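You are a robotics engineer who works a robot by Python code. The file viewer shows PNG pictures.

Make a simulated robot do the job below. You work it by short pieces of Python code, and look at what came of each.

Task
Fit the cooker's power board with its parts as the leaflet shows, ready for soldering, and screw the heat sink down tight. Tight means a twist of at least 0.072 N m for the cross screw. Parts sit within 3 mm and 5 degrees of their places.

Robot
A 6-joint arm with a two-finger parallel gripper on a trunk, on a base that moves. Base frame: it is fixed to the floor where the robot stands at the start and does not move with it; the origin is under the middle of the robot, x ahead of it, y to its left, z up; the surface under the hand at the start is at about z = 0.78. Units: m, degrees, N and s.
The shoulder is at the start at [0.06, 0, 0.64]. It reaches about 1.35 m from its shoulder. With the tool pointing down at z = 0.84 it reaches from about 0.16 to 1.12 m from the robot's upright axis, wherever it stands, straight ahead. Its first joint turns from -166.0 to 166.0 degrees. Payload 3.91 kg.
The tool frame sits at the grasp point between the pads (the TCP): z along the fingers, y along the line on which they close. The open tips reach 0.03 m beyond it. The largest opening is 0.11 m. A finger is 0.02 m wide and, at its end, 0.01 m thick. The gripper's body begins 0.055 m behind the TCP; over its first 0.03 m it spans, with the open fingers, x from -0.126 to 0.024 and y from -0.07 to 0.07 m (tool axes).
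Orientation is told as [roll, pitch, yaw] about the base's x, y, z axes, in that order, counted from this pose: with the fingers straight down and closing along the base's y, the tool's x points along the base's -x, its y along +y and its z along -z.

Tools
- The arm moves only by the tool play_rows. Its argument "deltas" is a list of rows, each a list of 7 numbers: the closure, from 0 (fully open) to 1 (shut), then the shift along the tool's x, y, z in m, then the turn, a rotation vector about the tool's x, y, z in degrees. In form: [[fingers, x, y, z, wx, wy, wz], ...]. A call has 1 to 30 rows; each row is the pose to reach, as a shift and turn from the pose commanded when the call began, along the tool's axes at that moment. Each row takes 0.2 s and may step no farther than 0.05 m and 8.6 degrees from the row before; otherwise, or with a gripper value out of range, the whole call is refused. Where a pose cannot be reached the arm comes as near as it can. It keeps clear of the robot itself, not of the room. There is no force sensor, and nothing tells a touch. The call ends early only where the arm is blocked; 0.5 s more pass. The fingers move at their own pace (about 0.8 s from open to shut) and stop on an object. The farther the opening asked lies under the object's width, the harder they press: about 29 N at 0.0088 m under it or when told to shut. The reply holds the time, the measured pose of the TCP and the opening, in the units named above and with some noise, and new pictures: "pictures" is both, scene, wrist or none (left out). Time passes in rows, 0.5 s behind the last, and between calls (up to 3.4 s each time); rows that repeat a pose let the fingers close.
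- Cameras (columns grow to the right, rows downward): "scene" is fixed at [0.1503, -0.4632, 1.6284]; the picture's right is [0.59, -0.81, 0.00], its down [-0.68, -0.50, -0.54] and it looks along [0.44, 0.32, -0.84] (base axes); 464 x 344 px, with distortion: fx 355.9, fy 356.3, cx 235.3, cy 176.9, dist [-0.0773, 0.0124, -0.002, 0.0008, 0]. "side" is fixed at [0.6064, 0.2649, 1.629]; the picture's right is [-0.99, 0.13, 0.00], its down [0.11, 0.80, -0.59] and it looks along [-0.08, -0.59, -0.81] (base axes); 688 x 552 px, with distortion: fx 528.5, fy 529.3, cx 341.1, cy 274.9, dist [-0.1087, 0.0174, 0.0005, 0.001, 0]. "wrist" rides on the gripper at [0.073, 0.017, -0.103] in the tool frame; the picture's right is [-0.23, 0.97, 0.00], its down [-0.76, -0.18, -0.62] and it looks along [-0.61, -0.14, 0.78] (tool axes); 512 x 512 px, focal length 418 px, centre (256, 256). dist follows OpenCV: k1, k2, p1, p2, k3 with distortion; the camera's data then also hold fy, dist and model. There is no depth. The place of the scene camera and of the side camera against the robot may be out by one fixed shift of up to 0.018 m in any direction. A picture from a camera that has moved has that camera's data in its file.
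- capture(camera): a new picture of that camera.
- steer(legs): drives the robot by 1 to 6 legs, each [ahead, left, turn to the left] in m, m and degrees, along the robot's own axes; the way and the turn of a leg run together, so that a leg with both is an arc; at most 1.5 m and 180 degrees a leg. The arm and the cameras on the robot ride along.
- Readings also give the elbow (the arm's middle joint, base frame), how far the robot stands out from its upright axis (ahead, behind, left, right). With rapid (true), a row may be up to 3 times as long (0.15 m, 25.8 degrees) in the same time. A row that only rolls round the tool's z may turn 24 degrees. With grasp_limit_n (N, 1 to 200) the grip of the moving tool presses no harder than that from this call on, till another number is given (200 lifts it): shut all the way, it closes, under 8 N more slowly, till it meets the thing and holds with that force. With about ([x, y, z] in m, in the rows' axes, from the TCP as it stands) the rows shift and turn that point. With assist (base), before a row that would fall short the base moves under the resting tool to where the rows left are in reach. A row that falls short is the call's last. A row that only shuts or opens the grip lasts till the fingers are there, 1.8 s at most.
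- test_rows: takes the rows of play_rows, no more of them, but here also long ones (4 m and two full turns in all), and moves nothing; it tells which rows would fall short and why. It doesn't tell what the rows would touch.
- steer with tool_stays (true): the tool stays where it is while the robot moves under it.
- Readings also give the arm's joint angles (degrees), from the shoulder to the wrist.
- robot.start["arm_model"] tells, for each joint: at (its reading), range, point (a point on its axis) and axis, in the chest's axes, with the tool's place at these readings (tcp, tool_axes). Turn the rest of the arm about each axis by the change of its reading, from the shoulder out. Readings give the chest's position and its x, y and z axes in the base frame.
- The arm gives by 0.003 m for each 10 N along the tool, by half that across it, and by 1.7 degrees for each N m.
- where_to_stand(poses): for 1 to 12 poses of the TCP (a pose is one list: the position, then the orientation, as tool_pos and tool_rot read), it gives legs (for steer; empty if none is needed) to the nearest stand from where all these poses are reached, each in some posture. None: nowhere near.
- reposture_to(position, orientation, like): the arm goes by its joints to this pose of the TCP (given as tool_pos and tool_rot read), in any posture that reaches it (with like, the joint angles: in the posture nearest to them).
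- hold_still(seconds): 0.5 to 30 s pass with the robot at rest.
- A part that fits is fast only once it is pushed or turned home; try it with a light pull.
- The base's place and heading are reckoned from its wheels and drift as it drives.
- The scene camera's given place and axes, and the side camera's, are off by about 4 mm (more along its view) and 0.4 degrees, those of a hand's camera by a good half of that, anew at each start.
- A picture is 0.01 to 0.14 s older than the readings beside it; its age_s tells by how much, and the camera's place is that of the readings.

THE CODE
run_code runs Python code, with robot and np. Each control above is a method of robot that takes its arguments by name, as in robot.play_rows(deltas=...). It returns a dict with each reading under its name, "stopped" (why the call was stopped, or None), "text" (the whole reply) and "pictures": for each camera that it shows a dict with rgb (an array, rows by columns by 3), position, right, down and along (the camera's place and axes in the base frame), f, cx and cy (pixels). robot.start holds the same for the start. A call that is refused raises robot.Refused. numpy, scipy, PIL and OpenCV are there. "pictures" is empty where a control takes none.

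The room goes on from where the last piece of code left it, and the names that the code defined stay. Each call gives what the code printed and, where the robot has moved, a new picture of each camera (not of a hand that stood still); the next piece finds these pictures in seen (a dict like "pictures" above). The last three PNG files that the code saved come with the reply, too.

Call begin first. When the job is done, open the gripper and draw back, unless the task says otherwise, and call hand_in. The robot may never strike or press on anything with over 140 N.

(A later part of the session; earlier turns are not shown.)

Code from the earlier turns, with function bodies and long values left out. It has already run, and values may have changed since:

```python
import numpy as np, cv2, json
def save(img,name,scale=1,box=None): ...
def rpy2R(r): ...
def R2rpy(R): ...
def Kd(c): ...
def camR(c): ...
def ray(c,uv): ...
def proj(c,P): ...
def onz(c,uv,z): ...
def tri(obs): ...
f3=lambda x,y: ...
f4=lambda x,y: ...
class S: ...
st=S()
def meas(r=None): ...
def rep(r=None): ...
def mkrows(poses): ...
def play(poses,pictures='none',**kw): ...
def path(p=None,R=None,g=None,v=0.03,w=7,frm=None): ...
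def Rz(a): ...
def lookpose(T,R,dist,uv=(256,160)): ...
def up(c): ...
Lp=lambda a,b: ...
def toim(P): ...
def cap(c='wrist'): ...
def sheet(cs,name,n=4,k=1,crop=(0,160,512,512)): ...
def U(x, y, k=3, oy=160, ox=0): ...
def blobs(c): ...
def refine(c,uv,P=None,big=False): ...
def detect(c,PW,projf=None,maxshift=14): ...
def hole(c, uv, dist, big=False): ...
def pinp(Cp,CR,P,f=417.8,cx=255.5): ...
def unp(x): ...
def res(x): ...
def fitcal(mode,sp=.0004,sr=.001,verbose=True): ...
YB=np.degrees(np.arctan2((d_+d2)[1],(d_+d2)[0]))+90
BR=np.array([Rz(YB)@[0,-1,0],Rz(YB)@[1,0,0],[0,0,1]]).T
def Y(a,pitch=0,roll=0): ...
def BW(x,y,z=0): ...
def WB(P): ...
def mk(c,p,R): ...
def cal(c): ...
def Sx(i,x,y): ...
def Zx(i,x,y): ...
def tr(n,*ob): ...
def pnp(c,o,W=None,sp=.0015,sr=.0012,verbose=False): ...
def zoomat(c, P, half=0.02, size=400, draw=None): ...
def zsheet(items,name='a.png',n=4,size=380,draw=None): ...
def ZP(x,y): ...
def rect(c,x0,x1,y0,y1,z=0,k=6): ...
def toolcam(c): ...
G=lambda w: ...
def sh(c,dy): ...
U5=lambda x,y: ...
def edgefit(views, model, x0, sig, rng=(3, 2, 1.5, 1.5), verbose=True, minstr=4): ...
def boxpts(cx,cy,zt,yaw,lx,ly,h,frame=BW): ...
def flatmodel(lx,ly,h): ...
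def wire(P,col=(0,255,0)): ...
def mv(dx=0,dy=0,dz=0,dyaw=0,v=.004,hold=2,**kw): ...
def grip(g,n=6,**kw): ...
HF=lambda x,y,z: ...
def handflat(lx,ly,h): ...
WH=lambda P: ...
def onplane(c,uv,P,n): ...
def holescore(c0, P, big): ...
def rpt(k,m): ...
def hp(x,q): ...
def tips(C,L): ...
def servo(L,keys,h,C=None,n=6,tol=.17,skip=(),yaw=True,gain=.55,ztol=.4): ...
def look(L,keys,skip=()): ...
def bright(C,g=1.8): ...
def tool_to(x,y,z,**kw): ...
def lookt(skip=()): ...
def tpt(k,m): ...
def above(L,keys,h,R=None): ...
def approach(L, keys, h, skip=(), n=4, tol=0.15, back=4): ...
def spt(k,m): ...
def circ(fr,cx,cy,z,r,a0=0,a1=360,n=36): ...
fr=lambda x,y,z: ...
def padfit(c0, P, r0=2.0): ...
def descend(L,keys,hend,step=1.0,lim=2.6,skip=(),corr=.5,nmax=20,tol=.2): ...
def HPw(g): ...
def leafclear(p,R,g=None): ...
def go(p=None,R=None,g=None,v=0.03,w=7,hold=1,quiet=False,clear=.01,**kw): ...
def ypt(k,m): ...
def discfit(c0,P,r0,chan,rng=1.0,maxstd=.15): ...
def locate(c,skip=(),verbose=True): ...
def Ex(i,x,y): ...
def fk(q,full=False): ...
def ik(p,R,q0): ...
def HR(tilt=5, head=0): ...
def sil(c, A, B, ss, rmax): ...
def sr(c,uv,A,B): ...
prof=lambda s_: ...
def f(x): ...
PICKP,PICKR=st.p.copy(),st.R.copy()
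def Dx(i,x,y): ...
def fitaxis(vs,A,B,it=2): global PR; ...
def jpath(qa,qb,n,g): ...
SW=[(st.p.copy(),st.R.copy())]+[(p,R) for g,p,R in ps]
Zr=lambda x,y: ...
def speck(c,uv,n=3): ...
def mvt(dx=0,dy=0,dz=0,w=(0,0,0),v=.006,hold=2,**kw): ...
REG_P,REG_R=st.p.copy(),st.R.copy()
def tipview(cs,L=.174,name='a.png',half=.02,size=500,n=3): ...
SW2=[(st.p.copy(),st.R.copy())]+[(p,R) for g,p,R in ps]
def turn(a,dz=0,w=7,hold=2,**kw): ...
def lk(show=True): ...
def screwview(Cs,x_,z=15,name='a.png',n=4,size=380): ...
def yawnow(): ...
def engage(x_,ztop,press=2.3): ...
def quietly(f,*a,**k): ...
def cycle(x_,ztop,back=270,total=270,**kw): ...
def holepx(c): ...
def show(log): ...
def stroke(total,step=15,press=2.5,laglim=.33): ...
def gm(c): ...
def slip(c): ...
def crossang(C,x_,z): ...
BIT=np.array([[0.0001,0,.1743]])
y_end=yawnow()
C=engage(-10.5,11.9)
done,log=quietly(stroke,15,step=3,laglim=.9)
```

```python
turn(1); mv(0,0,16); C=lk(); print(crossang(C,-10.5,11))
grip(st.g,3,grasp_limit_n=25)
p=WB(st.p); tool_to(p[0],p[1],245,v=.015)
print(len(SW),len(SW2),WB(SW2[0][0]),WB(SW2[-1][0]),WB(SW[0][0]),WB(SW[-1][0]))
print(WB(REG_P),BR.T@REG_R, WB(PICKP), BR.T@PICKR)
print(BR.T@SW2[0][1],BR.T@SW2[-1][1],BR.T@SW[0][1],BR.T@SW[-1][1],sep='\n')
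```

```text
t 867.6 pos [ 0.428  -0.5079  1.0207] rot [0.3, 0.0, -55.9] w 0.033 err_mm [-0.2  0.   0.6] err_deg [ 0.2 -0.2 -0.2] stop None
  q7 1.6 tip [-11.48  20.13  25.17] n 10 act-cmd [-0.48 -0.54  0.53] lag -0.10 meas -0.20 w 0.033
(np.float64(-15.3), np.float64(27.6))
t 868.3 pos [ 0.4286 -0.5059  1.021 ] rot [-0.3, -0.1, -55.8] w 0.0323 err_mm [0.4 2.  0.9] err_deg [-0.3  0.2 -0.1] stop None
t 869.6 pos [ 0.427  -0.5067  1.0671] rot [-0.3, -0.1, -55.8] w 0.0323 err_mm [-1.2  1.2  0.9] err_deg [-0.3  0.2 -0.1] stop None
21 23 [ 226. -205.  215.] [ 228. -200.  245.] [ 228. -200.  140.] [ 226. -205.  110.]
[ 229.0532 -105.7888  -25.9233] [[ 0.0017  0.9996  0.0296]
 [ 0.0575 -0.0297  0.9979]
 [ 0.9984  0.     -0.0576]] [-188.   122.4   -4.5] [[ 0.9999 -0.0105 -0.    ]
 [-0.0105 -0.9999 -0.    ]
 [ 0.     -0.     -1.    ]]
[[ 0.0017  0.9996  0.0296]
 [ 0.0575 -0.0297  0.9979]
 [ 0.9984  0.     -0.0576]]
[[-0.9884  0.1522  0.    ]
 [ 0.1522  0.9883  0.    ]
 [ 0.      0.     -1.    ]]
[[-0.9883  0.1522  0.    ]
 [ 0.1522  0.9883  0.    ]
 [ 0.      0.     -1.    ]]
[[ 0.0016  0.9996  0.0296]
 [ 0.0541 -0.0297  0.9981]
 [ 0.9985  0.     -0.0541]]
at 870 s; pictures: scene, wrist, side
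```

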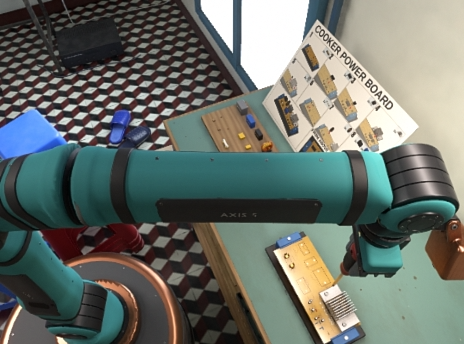

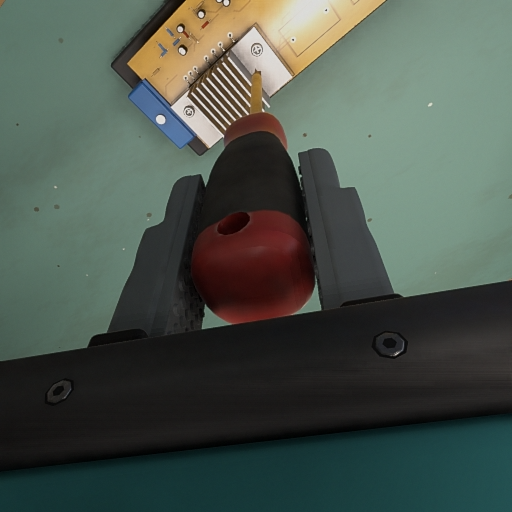

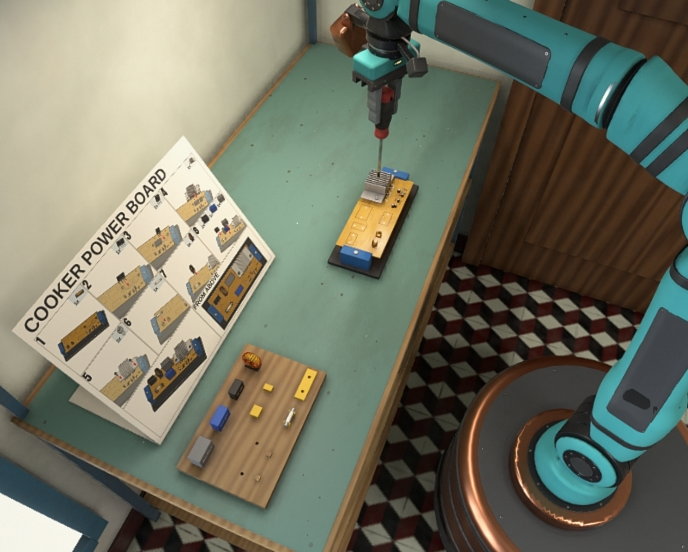

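```python
go(BW(60,-40,250),Y(-75),v=.025,w=5)
go(BW(228,-200,245),Y(-128),v=.025,w=5)
ps=[(st.g,p,R) for p,R in SW2[::-1]]
r=play(ps+[ps[-1]]); rep(r); print(r['joint angles'])
go(BW(228,-150,120),v=.02,hold=2); print(st.last['joint angles'])
```

```text
t 870.9 pos [ 0.3406 -0.5377  1.0718] rot [-0.2, 0.1, -74.9] w 0.0323 err_mm [-0.4  2.   0.6] err_deg [0.  0.2 0.1] stop None
t 873.5 pos [ 0.1195 -0.6084  1.0667] rot [0.1, 0.0, -128.0] w 0.0323 err_mm [ 0.2 -0.3  0.5] err_deg [-0.1 -0.1 -0. ] stop None
t 878.6 pos [ 0.1159 -0.6041  1.035 ] rot [-1.5, 86.8, 147.8] w 0.0323 err_mm [-0.1 -0.2 -1.2] err_deg [ 0.  -0.1  0.2] stop None
[103.7, -5.0, 0.0, 119.5, 94.4, 73.2, 65.3]
t 880.3 pos [ 0.1633 -0.6299  0.9425] rot [0.7, 86.8, 150.0] w 0.0323 err_mm [0.3 2.6 1.3] err_deg [-0.1 -0.1  0.2] stop None
[98.0, 0.8, 0.0, 124.3, 100.9, 69.8, 53.4]
at 880 s; pictures: scene, wrist, side
```

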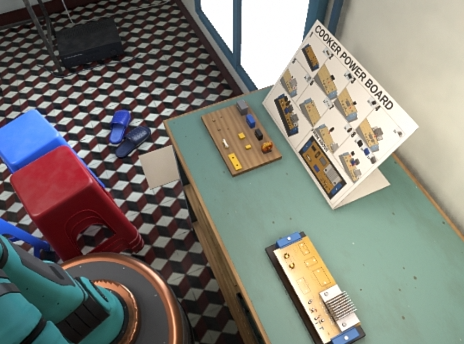

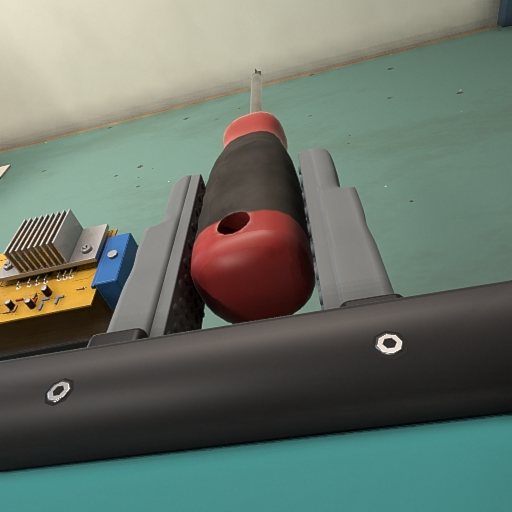

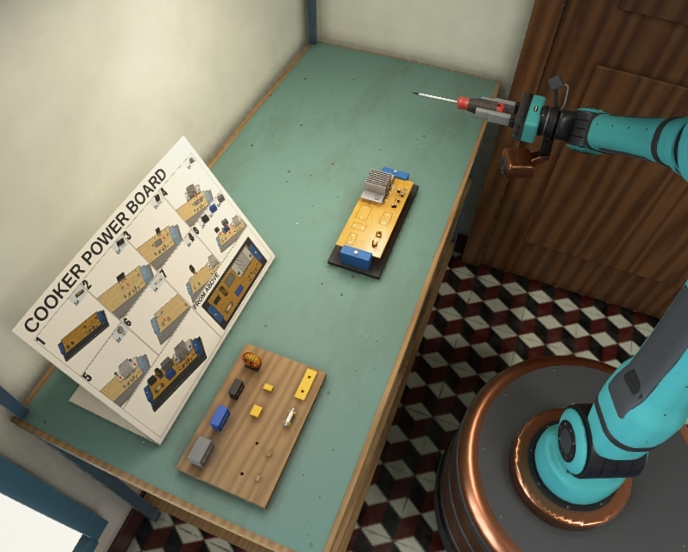

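```python
q=WB(REG_P)
go(BW(q[0],q[1]-1,100),REG_R,v=.02)
go(BW(q[0],q[1]-1,10),v=.015)
go(BW(q[0],q[1]-1,-19),v=.006,hold=2); print(WB(meas(st.last)[0]))
```

```text
t 881.4 pos [ 0.1993 -0.6544  0.9206] rot [-0.6, 86.8, 148.7] w 0.0323 err_mm [-0.9  0.2 -0.6] err_deg [-0.  -0.1  0.2] stop None
t 883.0 pos [ 0.1991 -0.6541  0.8308] rot [-0.2, 86.8, 149.1] w 0.0323 err_mm [-1.1  0.5 -0.4] err_deg [-0.  -0.1  0.2] stop None
t 884.4 pos [ 0.1994 -0.6538  0.804 ] rot [-0.4, 86.7, 148.9] w 0.0323 err_mm [-0.8  0.8  1.8] err_deg [ 0.  -0.   0.2] stop None
[ 228.7498 -107.8273  -17.2   ]
at 884 s; pictures: scene, wrist, side
```

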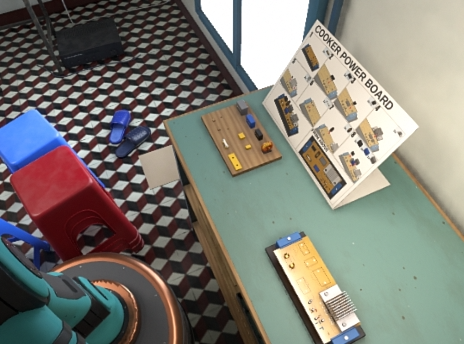

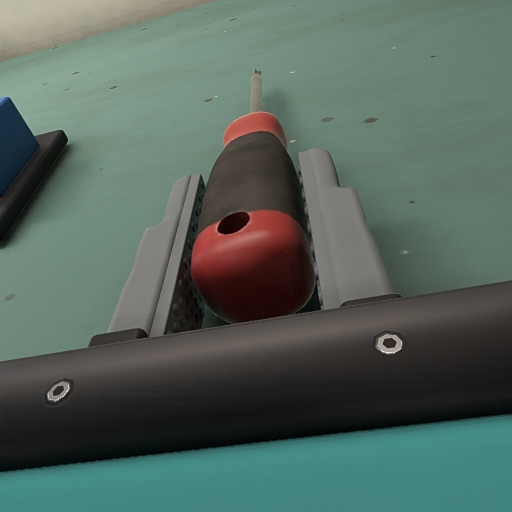

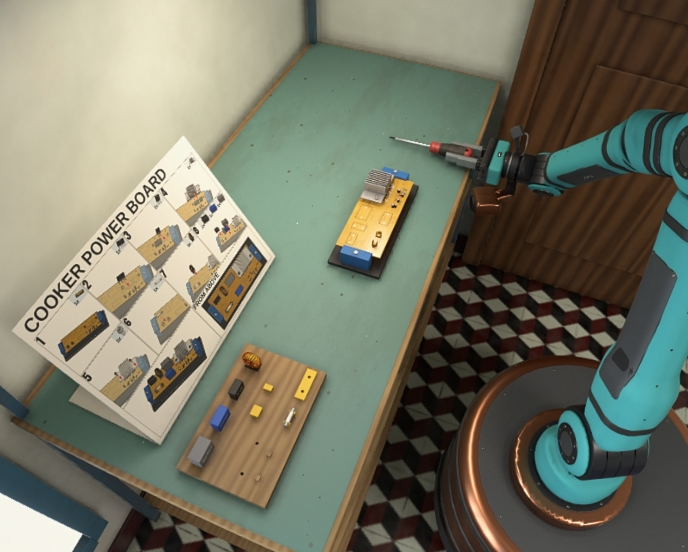

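```python
for z in (-22,-24,-25.9):
    go(BW(q[0],q[1]-1,z),v=.002,hold=2,quiet=True); print(z,WB(meas(st.last)[0]),st.last['tool_rot'])
grip(G(.040),4); grip(G(.052),4)
```

```text
-22 [ 228.994  -108.2636  -21.3   ] [-0.5, 86.7, 148.8]
-24 [ 228.2717 -107.1781  -23.7   ] [-0.2, 86.7, 149.1]
-25.9 [ 228.5894 -106.3126  -25.3   ] [-0.2, 86.7, 149.1]
t 888.2 pos [ 0.2011 -0.6541  0.7956] rot [-0.8, 86.7, 148.1] w 0.0396 err_mm [0.9 0.5 0.3] err_deg [ 0.  -0.  -0.2] stop None
t 889.4 pos [ 0.2012 -0.6541  0.7962] rot [-1.0, 86.5, 147.8] w 0.0515 err_mm [1.  0.5 0.9] err_deg [ 0.2  0.1 -0.3] stop None
at 889 s; pictures: scene, wrist, side
```

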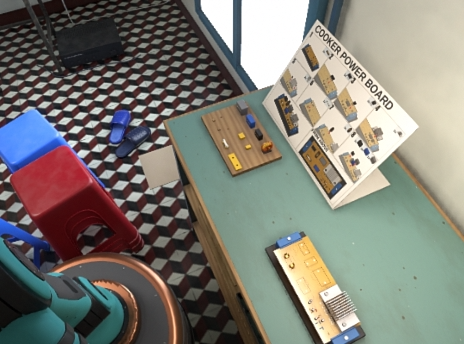

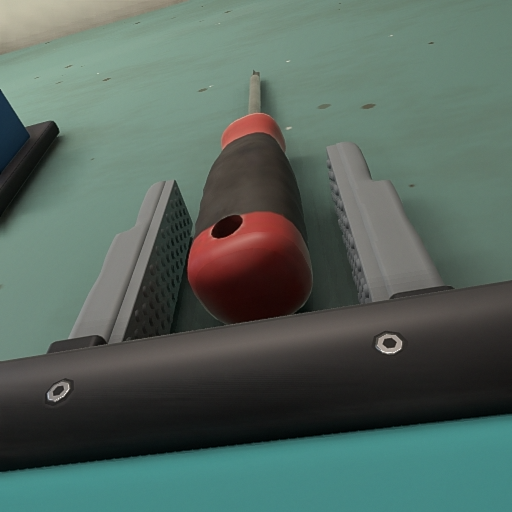

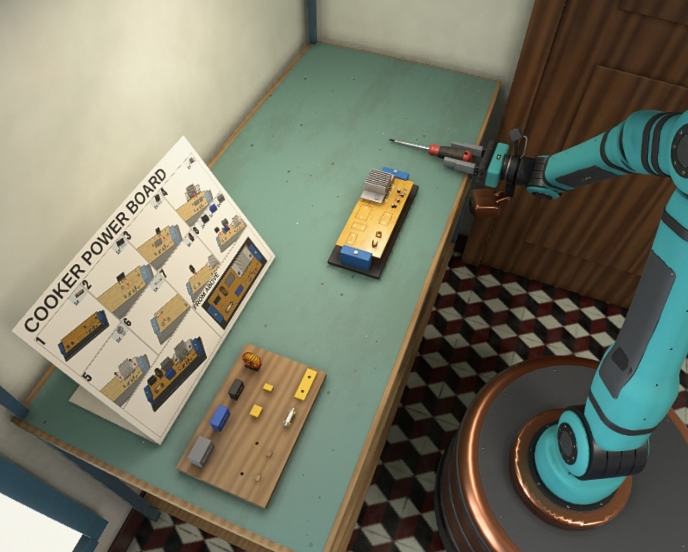

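```python
mvt(0,0,-85,v=.012); print(WB(st.p))
go(SW[-1][0],SW[-1][1],v=.02)
ps=[(st.g,p,R) for p,R in SW[::-1]]
r=play(ps+[ps[-1]]); rep(r); print(r['joint angles'])
go(BW(229,-110,130),Y(YB-1.7),v=.025,w=6)
go(BW(229,-87,60),g=G(.046),v=.015,hold=2)
c=cap(); C=cal(c)
zsheet([(C,BW(229,-80,-25),.075)],name='a.png',n=1,size=700,draw=[(np.array([BW(229,-136,-25),BW(233,60,-36)]),(0,255,0))])
```

```text
t 891.5 pos [ 0.1275 -0.61    0.8015] rot [-1.3, 86.5, 147.4] w 0.0515 err_mm [0.1 0.9 1.3] err_deg [ 0.2  0.1 -0.4] stop None
[ 226.5359 -191.6114  -21.007 ]
t 893.4 pos [ 0.115  -0.6038  0.9322] rot [-1.3, 86.4, 147.4] w 0.0515 err_mm [-1.   0.1  1. ] err_deg [ 0.3  0.4 -0.4] stop None
t 898.1 pos [ 0.1178 -0.6058  0.9602] rot [-0.1, 0.0, -127.9] w 0.0515 err_mm [-1.5  2.3 -1. ] err_deg [0.1 0.1 0.1] stop None
[84.6, 1.4, 0.0, 100.0, 0.0, 78.6, 43.4]
t 902.3 pos [ 0.196  -0.6533  0.9525] rot [0.1, 0.0, -30.9] w 0.0515 err_mm [-1.4 -0.3  1.3] err_deg [ 0.1 -0.1  0. ] stop None
t 903.7 pos [ 0.2173 -0.6631  0.8821] rot [0.1, 0.1, -30.9] w 0.0458 err_mm [-0.2  1.1  0.9] err_deg [0.1 0.  0. ] stop None
at 904 s; pictures: scene, wrist, side, a.png
```

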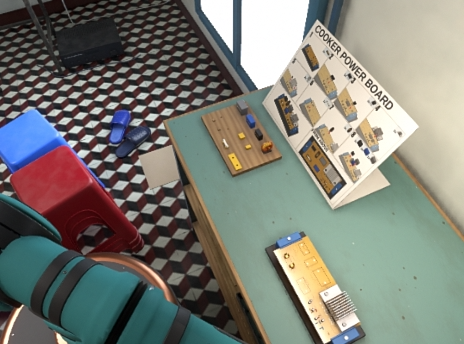

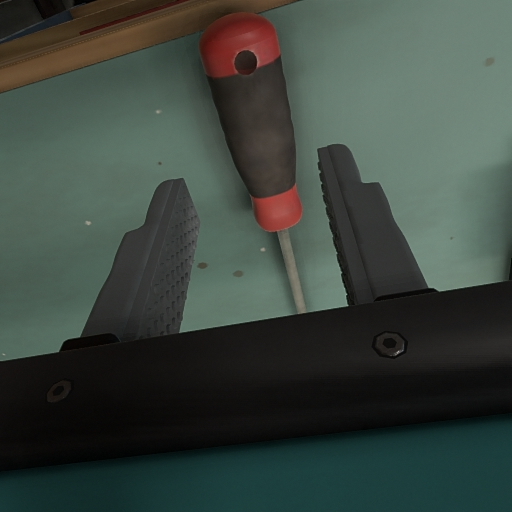

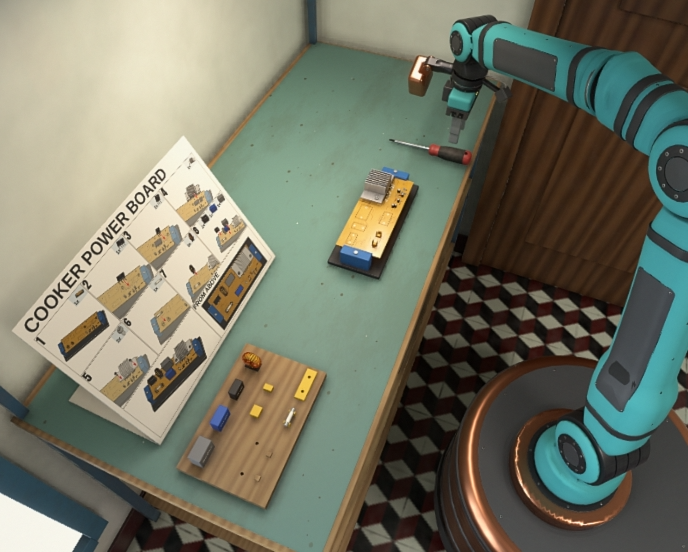

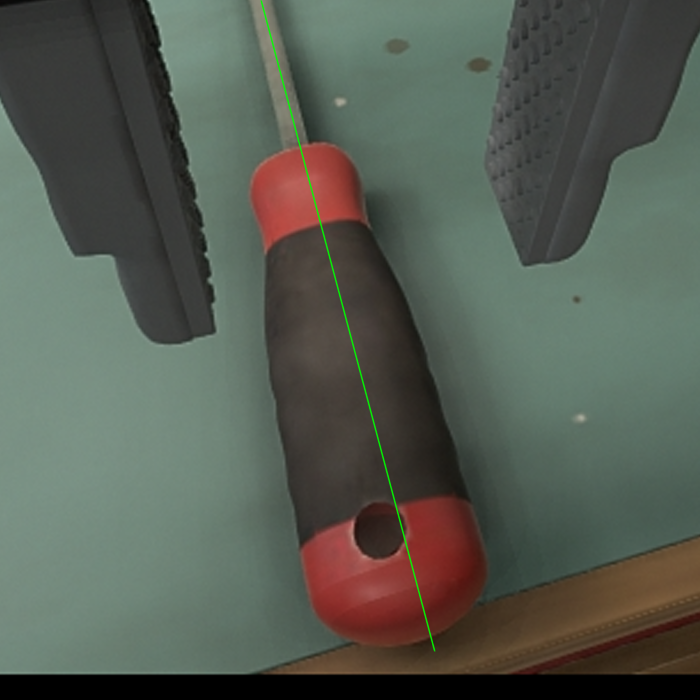

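```python
go(BW(227.6,-87,25),Y(YB-1.9),g=G(.048),v=.012)
go(BW(227.6,-87,-4.5),v=.006,hold=2); print(WB(meas(st.last)[0]))
grip(G(.018),7,grasp_limit_n=25)
tool_to(227.6,-87,15,v=.005)
```

```text
t 905.0 pos [ 0.2167 -0.6632  0.8463] rot [0.1, 0.1, -30.9] w 0.0475 err_mm [-1.4 -0.2  0.1] err_deg [0.1 0.  0.2] stop None
t 906.5 pos [ 0.2185 -0.6621  0.817 ] rot [0.2, 0.3, -30.9] w 0.0475 err_mm [0.4 0.9 0.3] err_deg [0.3 0.2 0.2] stop None
[226.6611 -87.1068  -4.2   ]
t 908.7 pos [ 0.219  -0.662   0.8167] rot [0.2, 0.4, -30.9] w 0.0329 err_mm [ 0.9  1.  -0. ] err_deg [0.4 0.2 0.2] stop None
t 909.9 pos [ 0.2181 -0.6621  0.835 ] rot [0.2, 0.4, -30.9] w 0.0329 err_mm [-0.   0.9 -1.2] err_deg [0.4 0.2 0.2] stop None
at 910 s; pictures: scene, wrist, side
```

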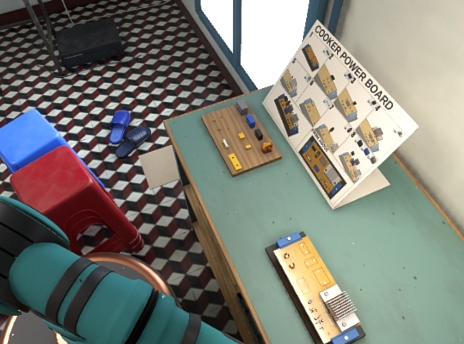

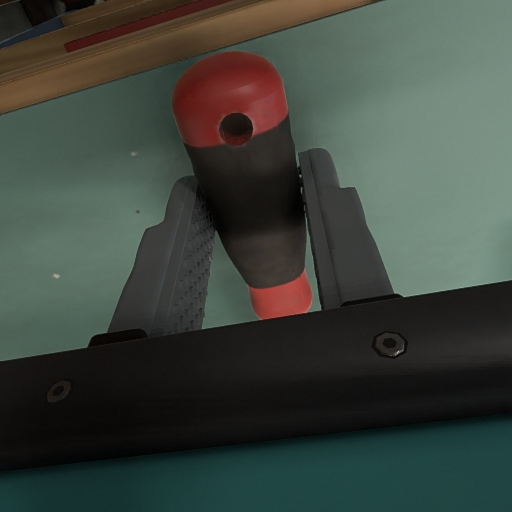

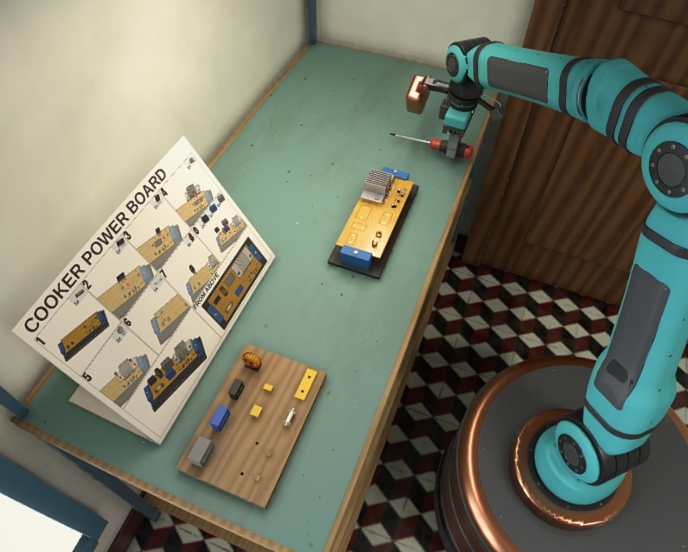

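```python
tool_to(227.6,-87,135,v=.02)
go(BW(230,20,135),Y(YB+90),v=.025,w=5)
go(BW(-188,80,135),PICKR,v=.03)
go(BW(-188,110,60),v=.015)
go(BW(-188,121,15),v=.01,hold=2)
```

```text
t 911.8 pos [ 0.2171 -0.6619  0.9578] rot [0.2, 0.4, -30.9] w 0.0329 err_mm [-1.   1.1  1.6] err_deg [0.4 0.2 0.2] stop None
t 916.1 pos [ 0.3103 -0.7174  0.9565] rot [0.3, 0.1, 60.7] w 0.0329 err_mm [-0.  -0.1  0.3] err_deg [ 0.1  0.3 -0.1] stop None
t 919.5 pos [ 0.5684 -0.3802  0.9556] rot [0.1, -0.2, 60.0] w 0.0329 err_mm [ 1.5  1.7 -0.6] err_deg [ 0.2 -0.  -0.2] stop None
t 921.1 pos [ 0.5928 -0.3952  0.8813] rot [0.1, -0.3, 60.0] w 0.0329 err_mm [-0.3  1.4  0.1] err_deg [ 0.3 -0.1 -0.2] stop None
t 922.6 pos [ 0.6015 -0.4014  0.8362] rot [0.0, -0.2, 60.2] w 0.0329 err_mm [-1.2  0.6  0. ] err_deg [ 0.2 -0.1  0. ] stop None
at 923 s; pictures: scene, wrist, side
```

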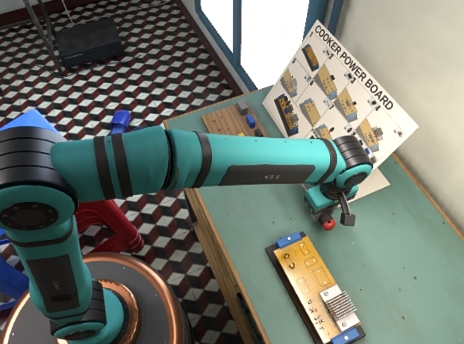

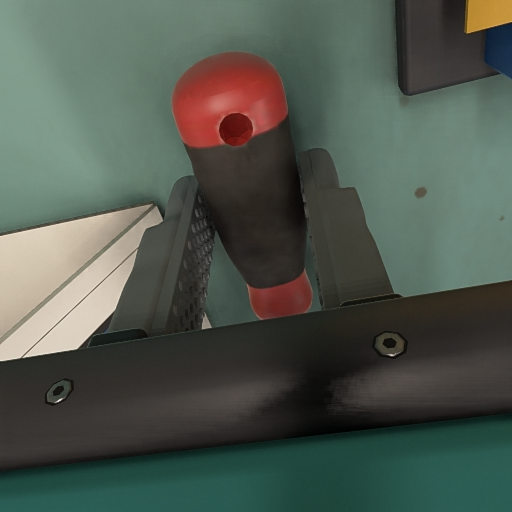

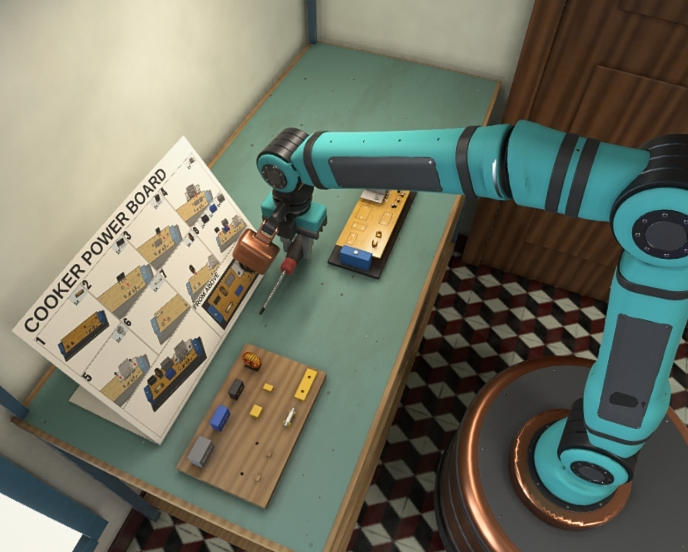

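```python
for z in (2,-2,-4,-5.5):
    go(BW(-188,121,z),v=.004,hold=2,quiet=True); print(z,WB(meas(st.last)[0]),st.last['tool_rot'])
grip(G(.039),4); grip(G(.045),3)
go(BW(-188,121,45),v=.008,hold=1)
go(BW(-188,90,110),v=.02,hold=1)
```

```text
2 [-188.6576  120.2239    1.7   ] [0.0, -0.2, 60.2]
-2 [-187.593  121.393   -1.3  ] [0.0, -0.2, 60.2]
-4 [-187.2406  120.5588   -3.6   ] [0.0, -0.2, 60.2]
-5.5 [-186.9404  120.8415   -4.4   ] [0.0, -0.3, 60.2]
t 927.3 pos [ 0.6023 -0.4028  0.8163] rot [0.1, -0.3, 60.2] w 0.0387 err_mm [-0.4 -0.8  0.6] err_deg [ 0.3 -0.1  0. ] stop None
t 928.3 pos [ 0.6017 -0.4017  0.8153] rot [-0.2, -0.1, 60.1] w 0.0445 err_mm [-1.   0.3 -0.4] err_deg [-0.  -0.2 -0.1] stop None
t 930.1 pos [ 0.6026 -0.4006  0.8665] rot [-0.2, -0.1, 60.1] w 0.0445 err_mm [-0.1  1.4  0.3] err_deg [-0.  -0.2 -0.1] stop None
t 931.4 pos [ 0.5761 -0.3851  0.9326] rot [-0.3, -0.1, 60.1] w 0.0445 err_mm [0.5 1.7 1.4] err_deg [-0.1 -0.3 -0.1] stop None
at 931 s; pictures: scene, wrist, side
```

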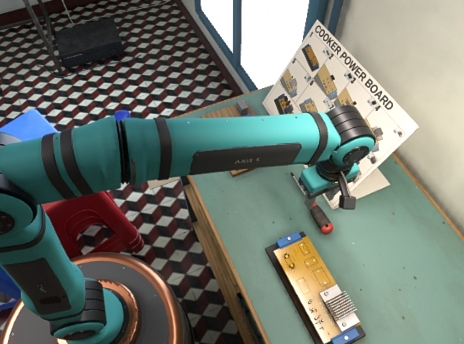

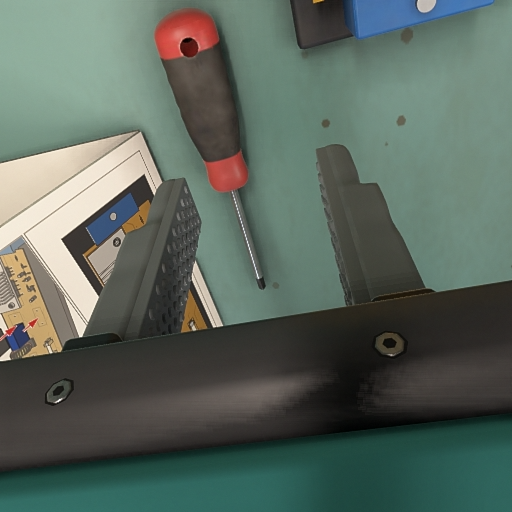

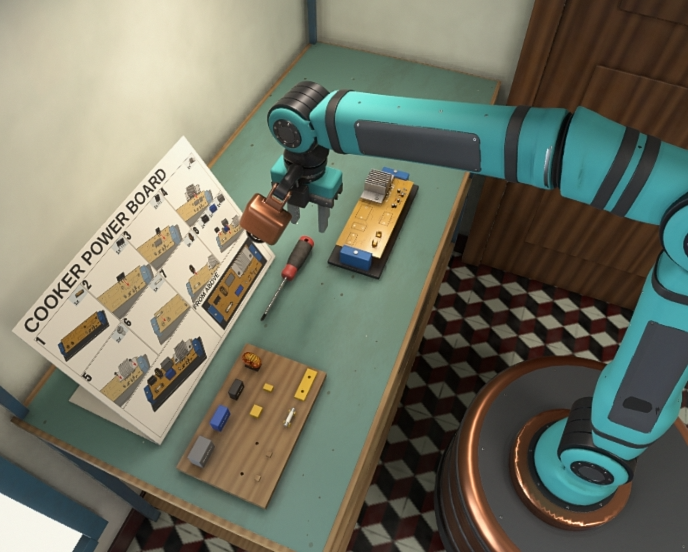

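```python
go(BW(-112.5,-17,110),Y(YB+90),g=G(.07),v=.025)
FC=[]
for a in (90,45,0,-45,-90):
    go(BW(-112.5,-17,52),Y(YB+a),v=.012,w=6,hold=2,quiet=True)
    FC.append(lookt())
zsheet([(C,BW(-112.5,-17,5),.028) for C in FC],name='a.png',n=3,size=520)
```

```text
t 933.3 pos [ 0.4448 -0.4004  0.9309] rot [0.1, 0.2, 60.7] w 0.0695 err_mm [-0.6  0.  -0.3] err_deg [-0.1  0.2 -0.1] stop None
  tool [-112.75  -17.83   53.12] | n 5 rms 0.05 act-cmd [-0.25 -0.83  1.12] w 0.0695
  tool [-112.33  -17.57   52.61] | n 8 rms 0.07 act-cmd [ 0.17 -0.57  0.61] w 0.0695
  tool [-112.45  -17.77   52.09] | n 8 rms 0.08 act-cmd [ 0.05 -0.77  0.09] w 0.0695
  tool [-112.4   -16.83   52.85] | n 9 rms 0.06 act-cmd [0.1  0.17 0.85] w 0.0695
  tool [-113.11  -17.48   52.8 ] | n 5 rms 0.09 act-cmd [-0.61 -0.48  0.8 ] w 0.0695
at 943 s; pictures: scene, wrist, side, a.png
```

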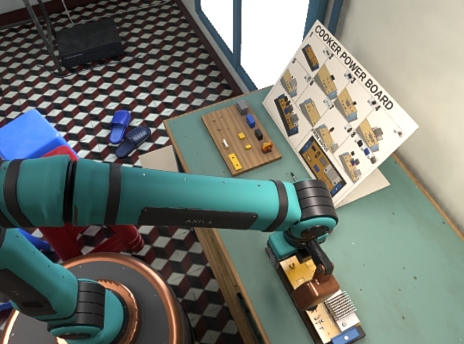

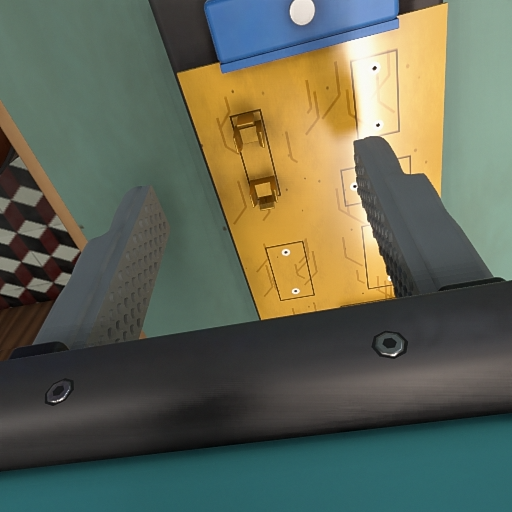

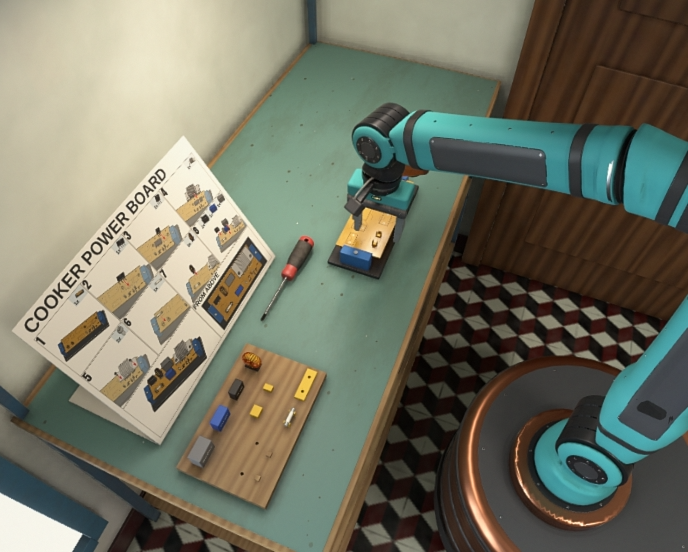

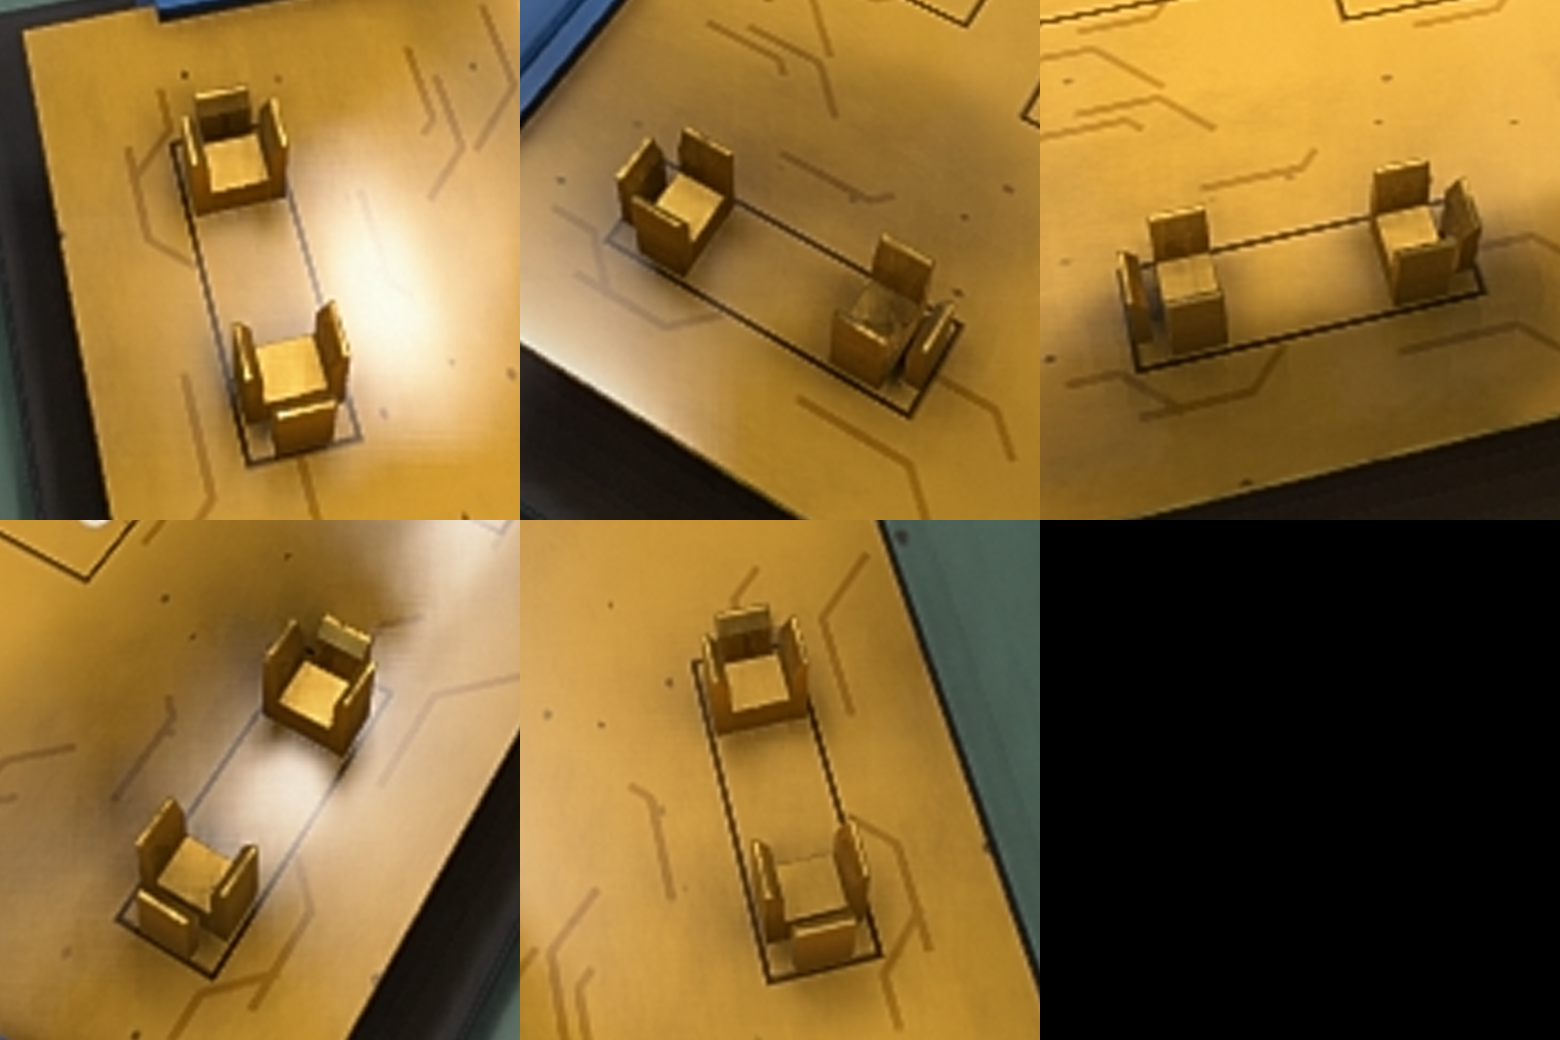

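```python
Z=ZP
tr('Lf0',Z(1148,215),Z(684,129),Z(275,100),Z(137,840),Z(766,880)); tr('Lf1',Z(1204,208),Z(732,153),Z(286,142),Z(171,799),Z(756,840))
tr('Rf0',Z(1374,168),Z(883,235),Z(333,302),Z(264,657),Z(714,676)); tr('Rf1',Z(1428,161),Z(934,260),Z(349,352),Z(294,622),Z(705,637))
tr('Ln0',Z(1166,301),Z(634,197),Z(184,116),Z(218,891),Z(861,865)); tr('Ln1',Z(1222,293),Z(686,225),Z(194,156),Z(252,847),Z(848,820))
tr('Rn0',Z(1397,254),Z(836,315),Z(237,323),Z(341,703),Z(806,657)); tr('Rn1',Z(1452,243),Z(886,342),Z(248,370),Z(373,665),Z(794,617))
tr('Ls0',Z(196,93),Z(618,179),Z(184,921),Z(853,922)); tr('Ls1',Z(247,88),Z(653,140),Z(141,892),Z(793,931))
tr('Rs0',Z(274,412),Z(920,346),Z(370,637),Z(768,606)); tr('Rs1',Z(335,403),Z(954,305),Z(328,616),Z(717,613))
tr('Lfloor',Z(268,181),Z(724,199),Z(1211,254),Z(192,838),Z(778,862))
tr('Rfloor',Z(256,346),Z(327,724),Z(789,702))
```

```text
Lf0 [ 0.4566 -0.3902  0.8339] [-126.9  -12.2   12.7] [1.1, 1.2, 1.0, 1.4, 2.5]
Lf1 [ 0.454  -0.3948  0.8332] [-121.6  -12.2   12. ] [0.4, 0.5, 0.6, 0.5, 0.5]
Rf0 [ 0.4451 -0.4109  0.8335] [-103.2  -12.1   12.3] [0.6, 0.5, 0.4, 0.6, 0.8]
Rf1 [ 0.4424 -0.4157  0.8332] [-97.7 -12.1  12. ] [0.8, 0.8, 1.0, 0.4, 0.3]
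Ln0 [ 0.4484 -0.3854  0.8336] [-127.1  -21.7   12.4] [0.4, 0.6, 0.4, 1.4, 1.6]
Ln1 [ 0.4457 -0.3901  0.8332] [-121.6  -21.7   12. ] [0.6, 1.8, 1.5, 0.6, 0.3]
Rn0 [ 0.4367 -0.4061  0.8332] [-103.3  -21.8   12. ] [1.1, 1.0, 0.4, 1.4, 1.5]
Rn1 [ 0.4339 -0.4107  0.8335] [-97.9 -22.   12.3] [0.5, 1.2, 1.3, 0.5, 0.4]
Ls0 [ 0.4519 -0.383   0.8311] [-130.9  -19.8    9.9] [0.5, 0.8, 0.5, 0.1]
Ls1 [ 0.4566 -0.3862  0.8308] [-130.4  -14.1    9.6] [0.4, 0.3, 0.8, 0.6]
Rs0 [ 0.434  -0.4146  0.8318] [-94.5 -20.   10.6] [0.6, 0.5, 0.6, 0.3]
Rs1 [ 0.4387 -0.4179  0.8312] [-94.  -14.3  10. ] [0.4, 0.3, 0.5, 0.1]
Lfloor [ 0.4521 -0.394   0.8263] [-121.4  -14.3    5.1] [0.9, 0.5, 0.2, 0.8, 1.1]
Rfloor [ 0.4384 -0.4069  0.8263] [-103.5  -19.9    5.1] [0.6, 0.6, 1.0]
at 943 s; pictures: none, as the robot has not moved
```

```python
go(BW(-112.5,-17,100),v=.02,quiet=True)
go(BW(-503,-9,100),Y(YB-90),v=.035)
FT=[]
for a in (-90,-45,0,45,90):
    go(BW(-503,-9,30),Y(YB+a),v=.015,w=6,hold=2,quiet=True)
    FT.append(cal(cap()))
zsheet([(C,BW(-503,-9,-17),.028) for C in FT],name='a.png',n=3,size=520)
```

```text
t 947.9 pos [ 0.6439 -0.0625  0.9213] rot [-0.2, 0.0, -119.4] w 0.0695 err_mm [0.8 1.1 0.1] err_deg [ 0.1  0.2 -0.2] stop None
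at 958 s; pictures: scene, wrist, side, a.png
```

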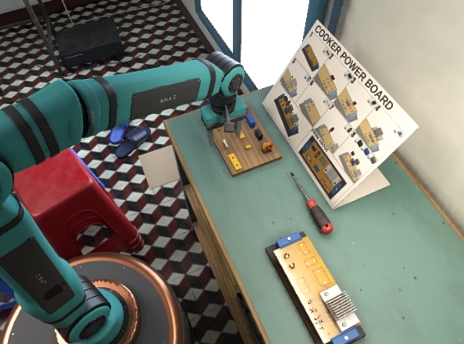

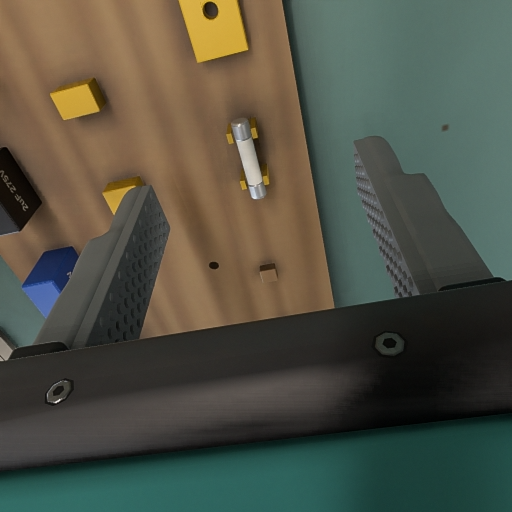

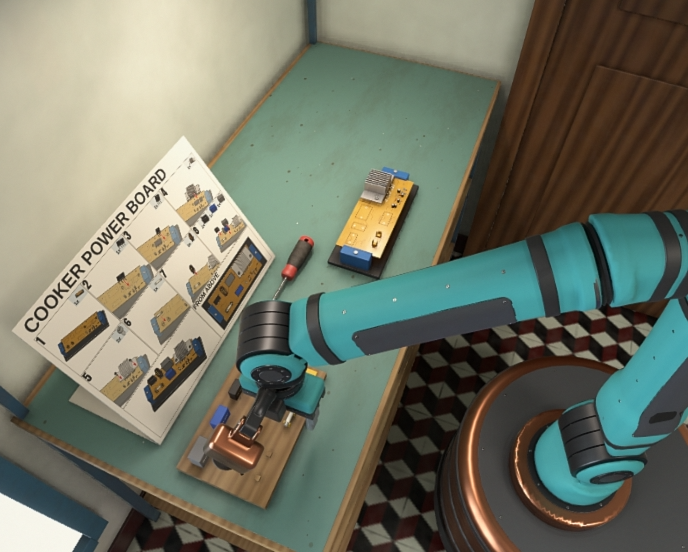

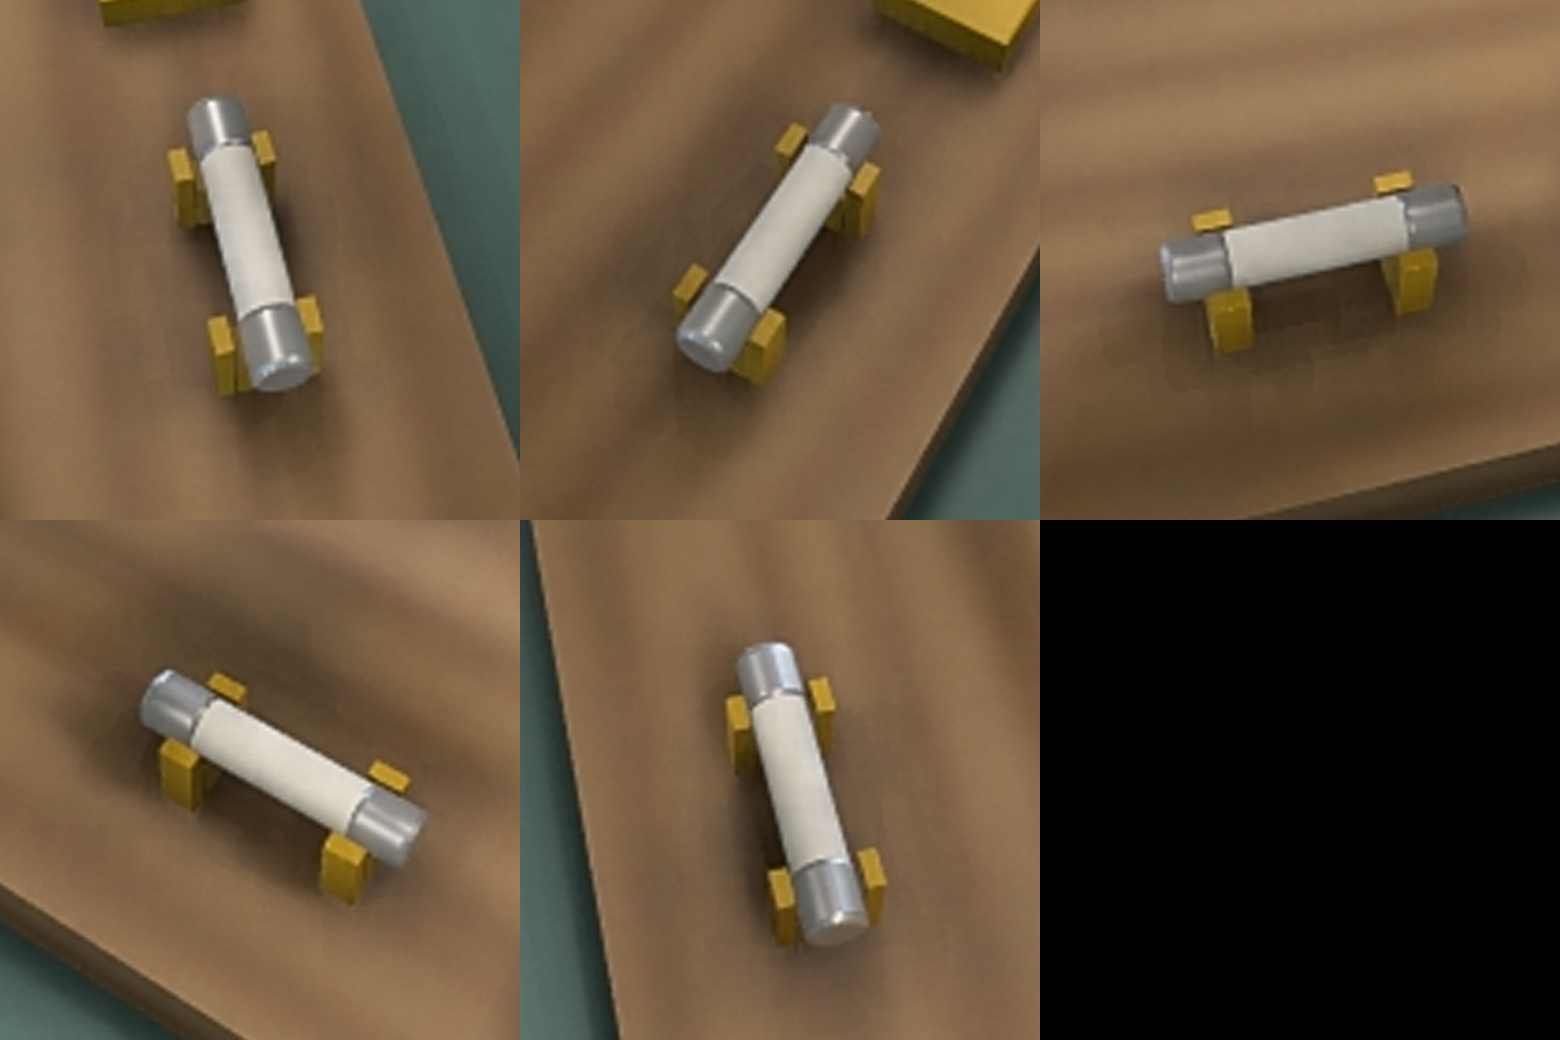

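```python
tr('A',Z(220,331),Z(691,283),Z(1211,220),Z(227,687),Z(822,694))
tr('B',Z(310,314),Z(769,327),Z(1231,298),Z(180,754),Z(738,712))
tr('Cc',Z(180,165),Z(792,139),Z(1393,181),Z(390,776),Z(872,866))
tr('D',Z(264,148),Z(863,180),Z(1418,259),Z(346,851),Z(781,885))
# silhouette points on white body
sil=[(204,165),(239,303),(251,155),(292,293),(718,282),(805,150),(759,310),(852,172),(1232,231),(1398,197),(1238,286),(1404,250),(216,701),(366,795),(194,746),(346,833),(754,708),(790,865),(806,700),(846,853)]
so=[Z(*s) for s in sil]
# top-most points of cap/body joints
jl=[Z(268,303),Z(739,288),Z(1228,256),Z(203,720),Z(779,693)]; jr=[Z(226,146),Z(832,152),Z(1406,220),Z(357,812),Z(820,860)]
from scipy.optimize import least_squares
def res(x):
    P=BW(x[0],x[1],x[2]); a=BR@np.array([np.cos(np.radians(x[3])),np.sin(np.radians(x[3])),0]); r=[]
    for c,uv in so:
        o,v=ray(c,uv); n=np.cross(v,a); n/=np.linalg.norm(n); r.append(abs((P-o)@n)*1000-x[4])
    for ob,s in ((jl,-1),(jr,1)):
        for c,uv in ob:
            o,v=ray(c,uv); Q=onplane(c,uv,P+a*s*x[5]/1000,a) if abs(v@a)>.2 else None
            # intersect with the cylinder
            d=o-P; dp=d-a*(d@a); vp=v-a*(v@a); A_=vp@vp;B_=2*dp@vp;C_=dp@dp-(x[4]/1000)**2
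            t=(-B_-np.sqrt(max(B_*B_-4*A_*C_,0)))/2/A_; r.append(((o+t*v-P)@a)*1000-s*x[5])
    return r
o=least_squares(res,[-503,-9,-14,0,3,9.5]); print(np.round(o.x,2),np.round(o.fun,2)); FX=o.x
def fusewire(fr,cx,cy,cz,yaw,L=32,r=3.15):
    c,s_=np.cos(np.radians(yaw)),np.sin(np.radians(yaw)); out=[]
    for u in (-L/2,-9.5,9.5,L/2):
        out.append((np.array([fr(cx+c*u-s_*r*np.cos(t),cy+s_*u+c*r*np.cos(t),cz+r*np.sin(t)) for t in np.radians(np.arange(0,361,15))]),(0,255,0)))
    return out
zsheet([(C,BW(-503,-9,-17),.028) for C in FT],name='a.png',n=3,size=520,draw=fusewire(BW,*FX[:4]))
```

```text
A [ 0.6523 -0.0596  0.8063] [-510.9   -2.9  -14.9] [0.9, 0.6, 1.5, 1.0, 1.1]
B [ 0.6442 -0.0552  0.8063] [-510.9  -12.1  -14.9] [0.4, 0.9, 0.9, 1.1, 1.1]
Cc [ 0.6427 -0.077   0.8062] [-491.1   -2.8  -15. ] [0.3, 0.8, 1.2, 1.2, 1.1]
D [ 0.6346 -0.0724  0.8061] [-491.1  -12.1  -15.1] [0.5, 0.2, 1.1, 0.8, 1.0]
[-500.95   -7.95  -14.62   -0.54    2.66    9.31] [-0.09 -0.31 -0.05  0.45 -0.35  0.15  0.05  0.02 -0.35 -0.34  0.61  0.49  0.26 -0.53 -0.39 -0.5  -0.5  -0.25  0.76  0.63  0.17  0.37 -0.35 -0.09
 -0.1  -0.04  0.13 -0.17 -0.07  0.15]
at 958 s; pictures: a.png
```

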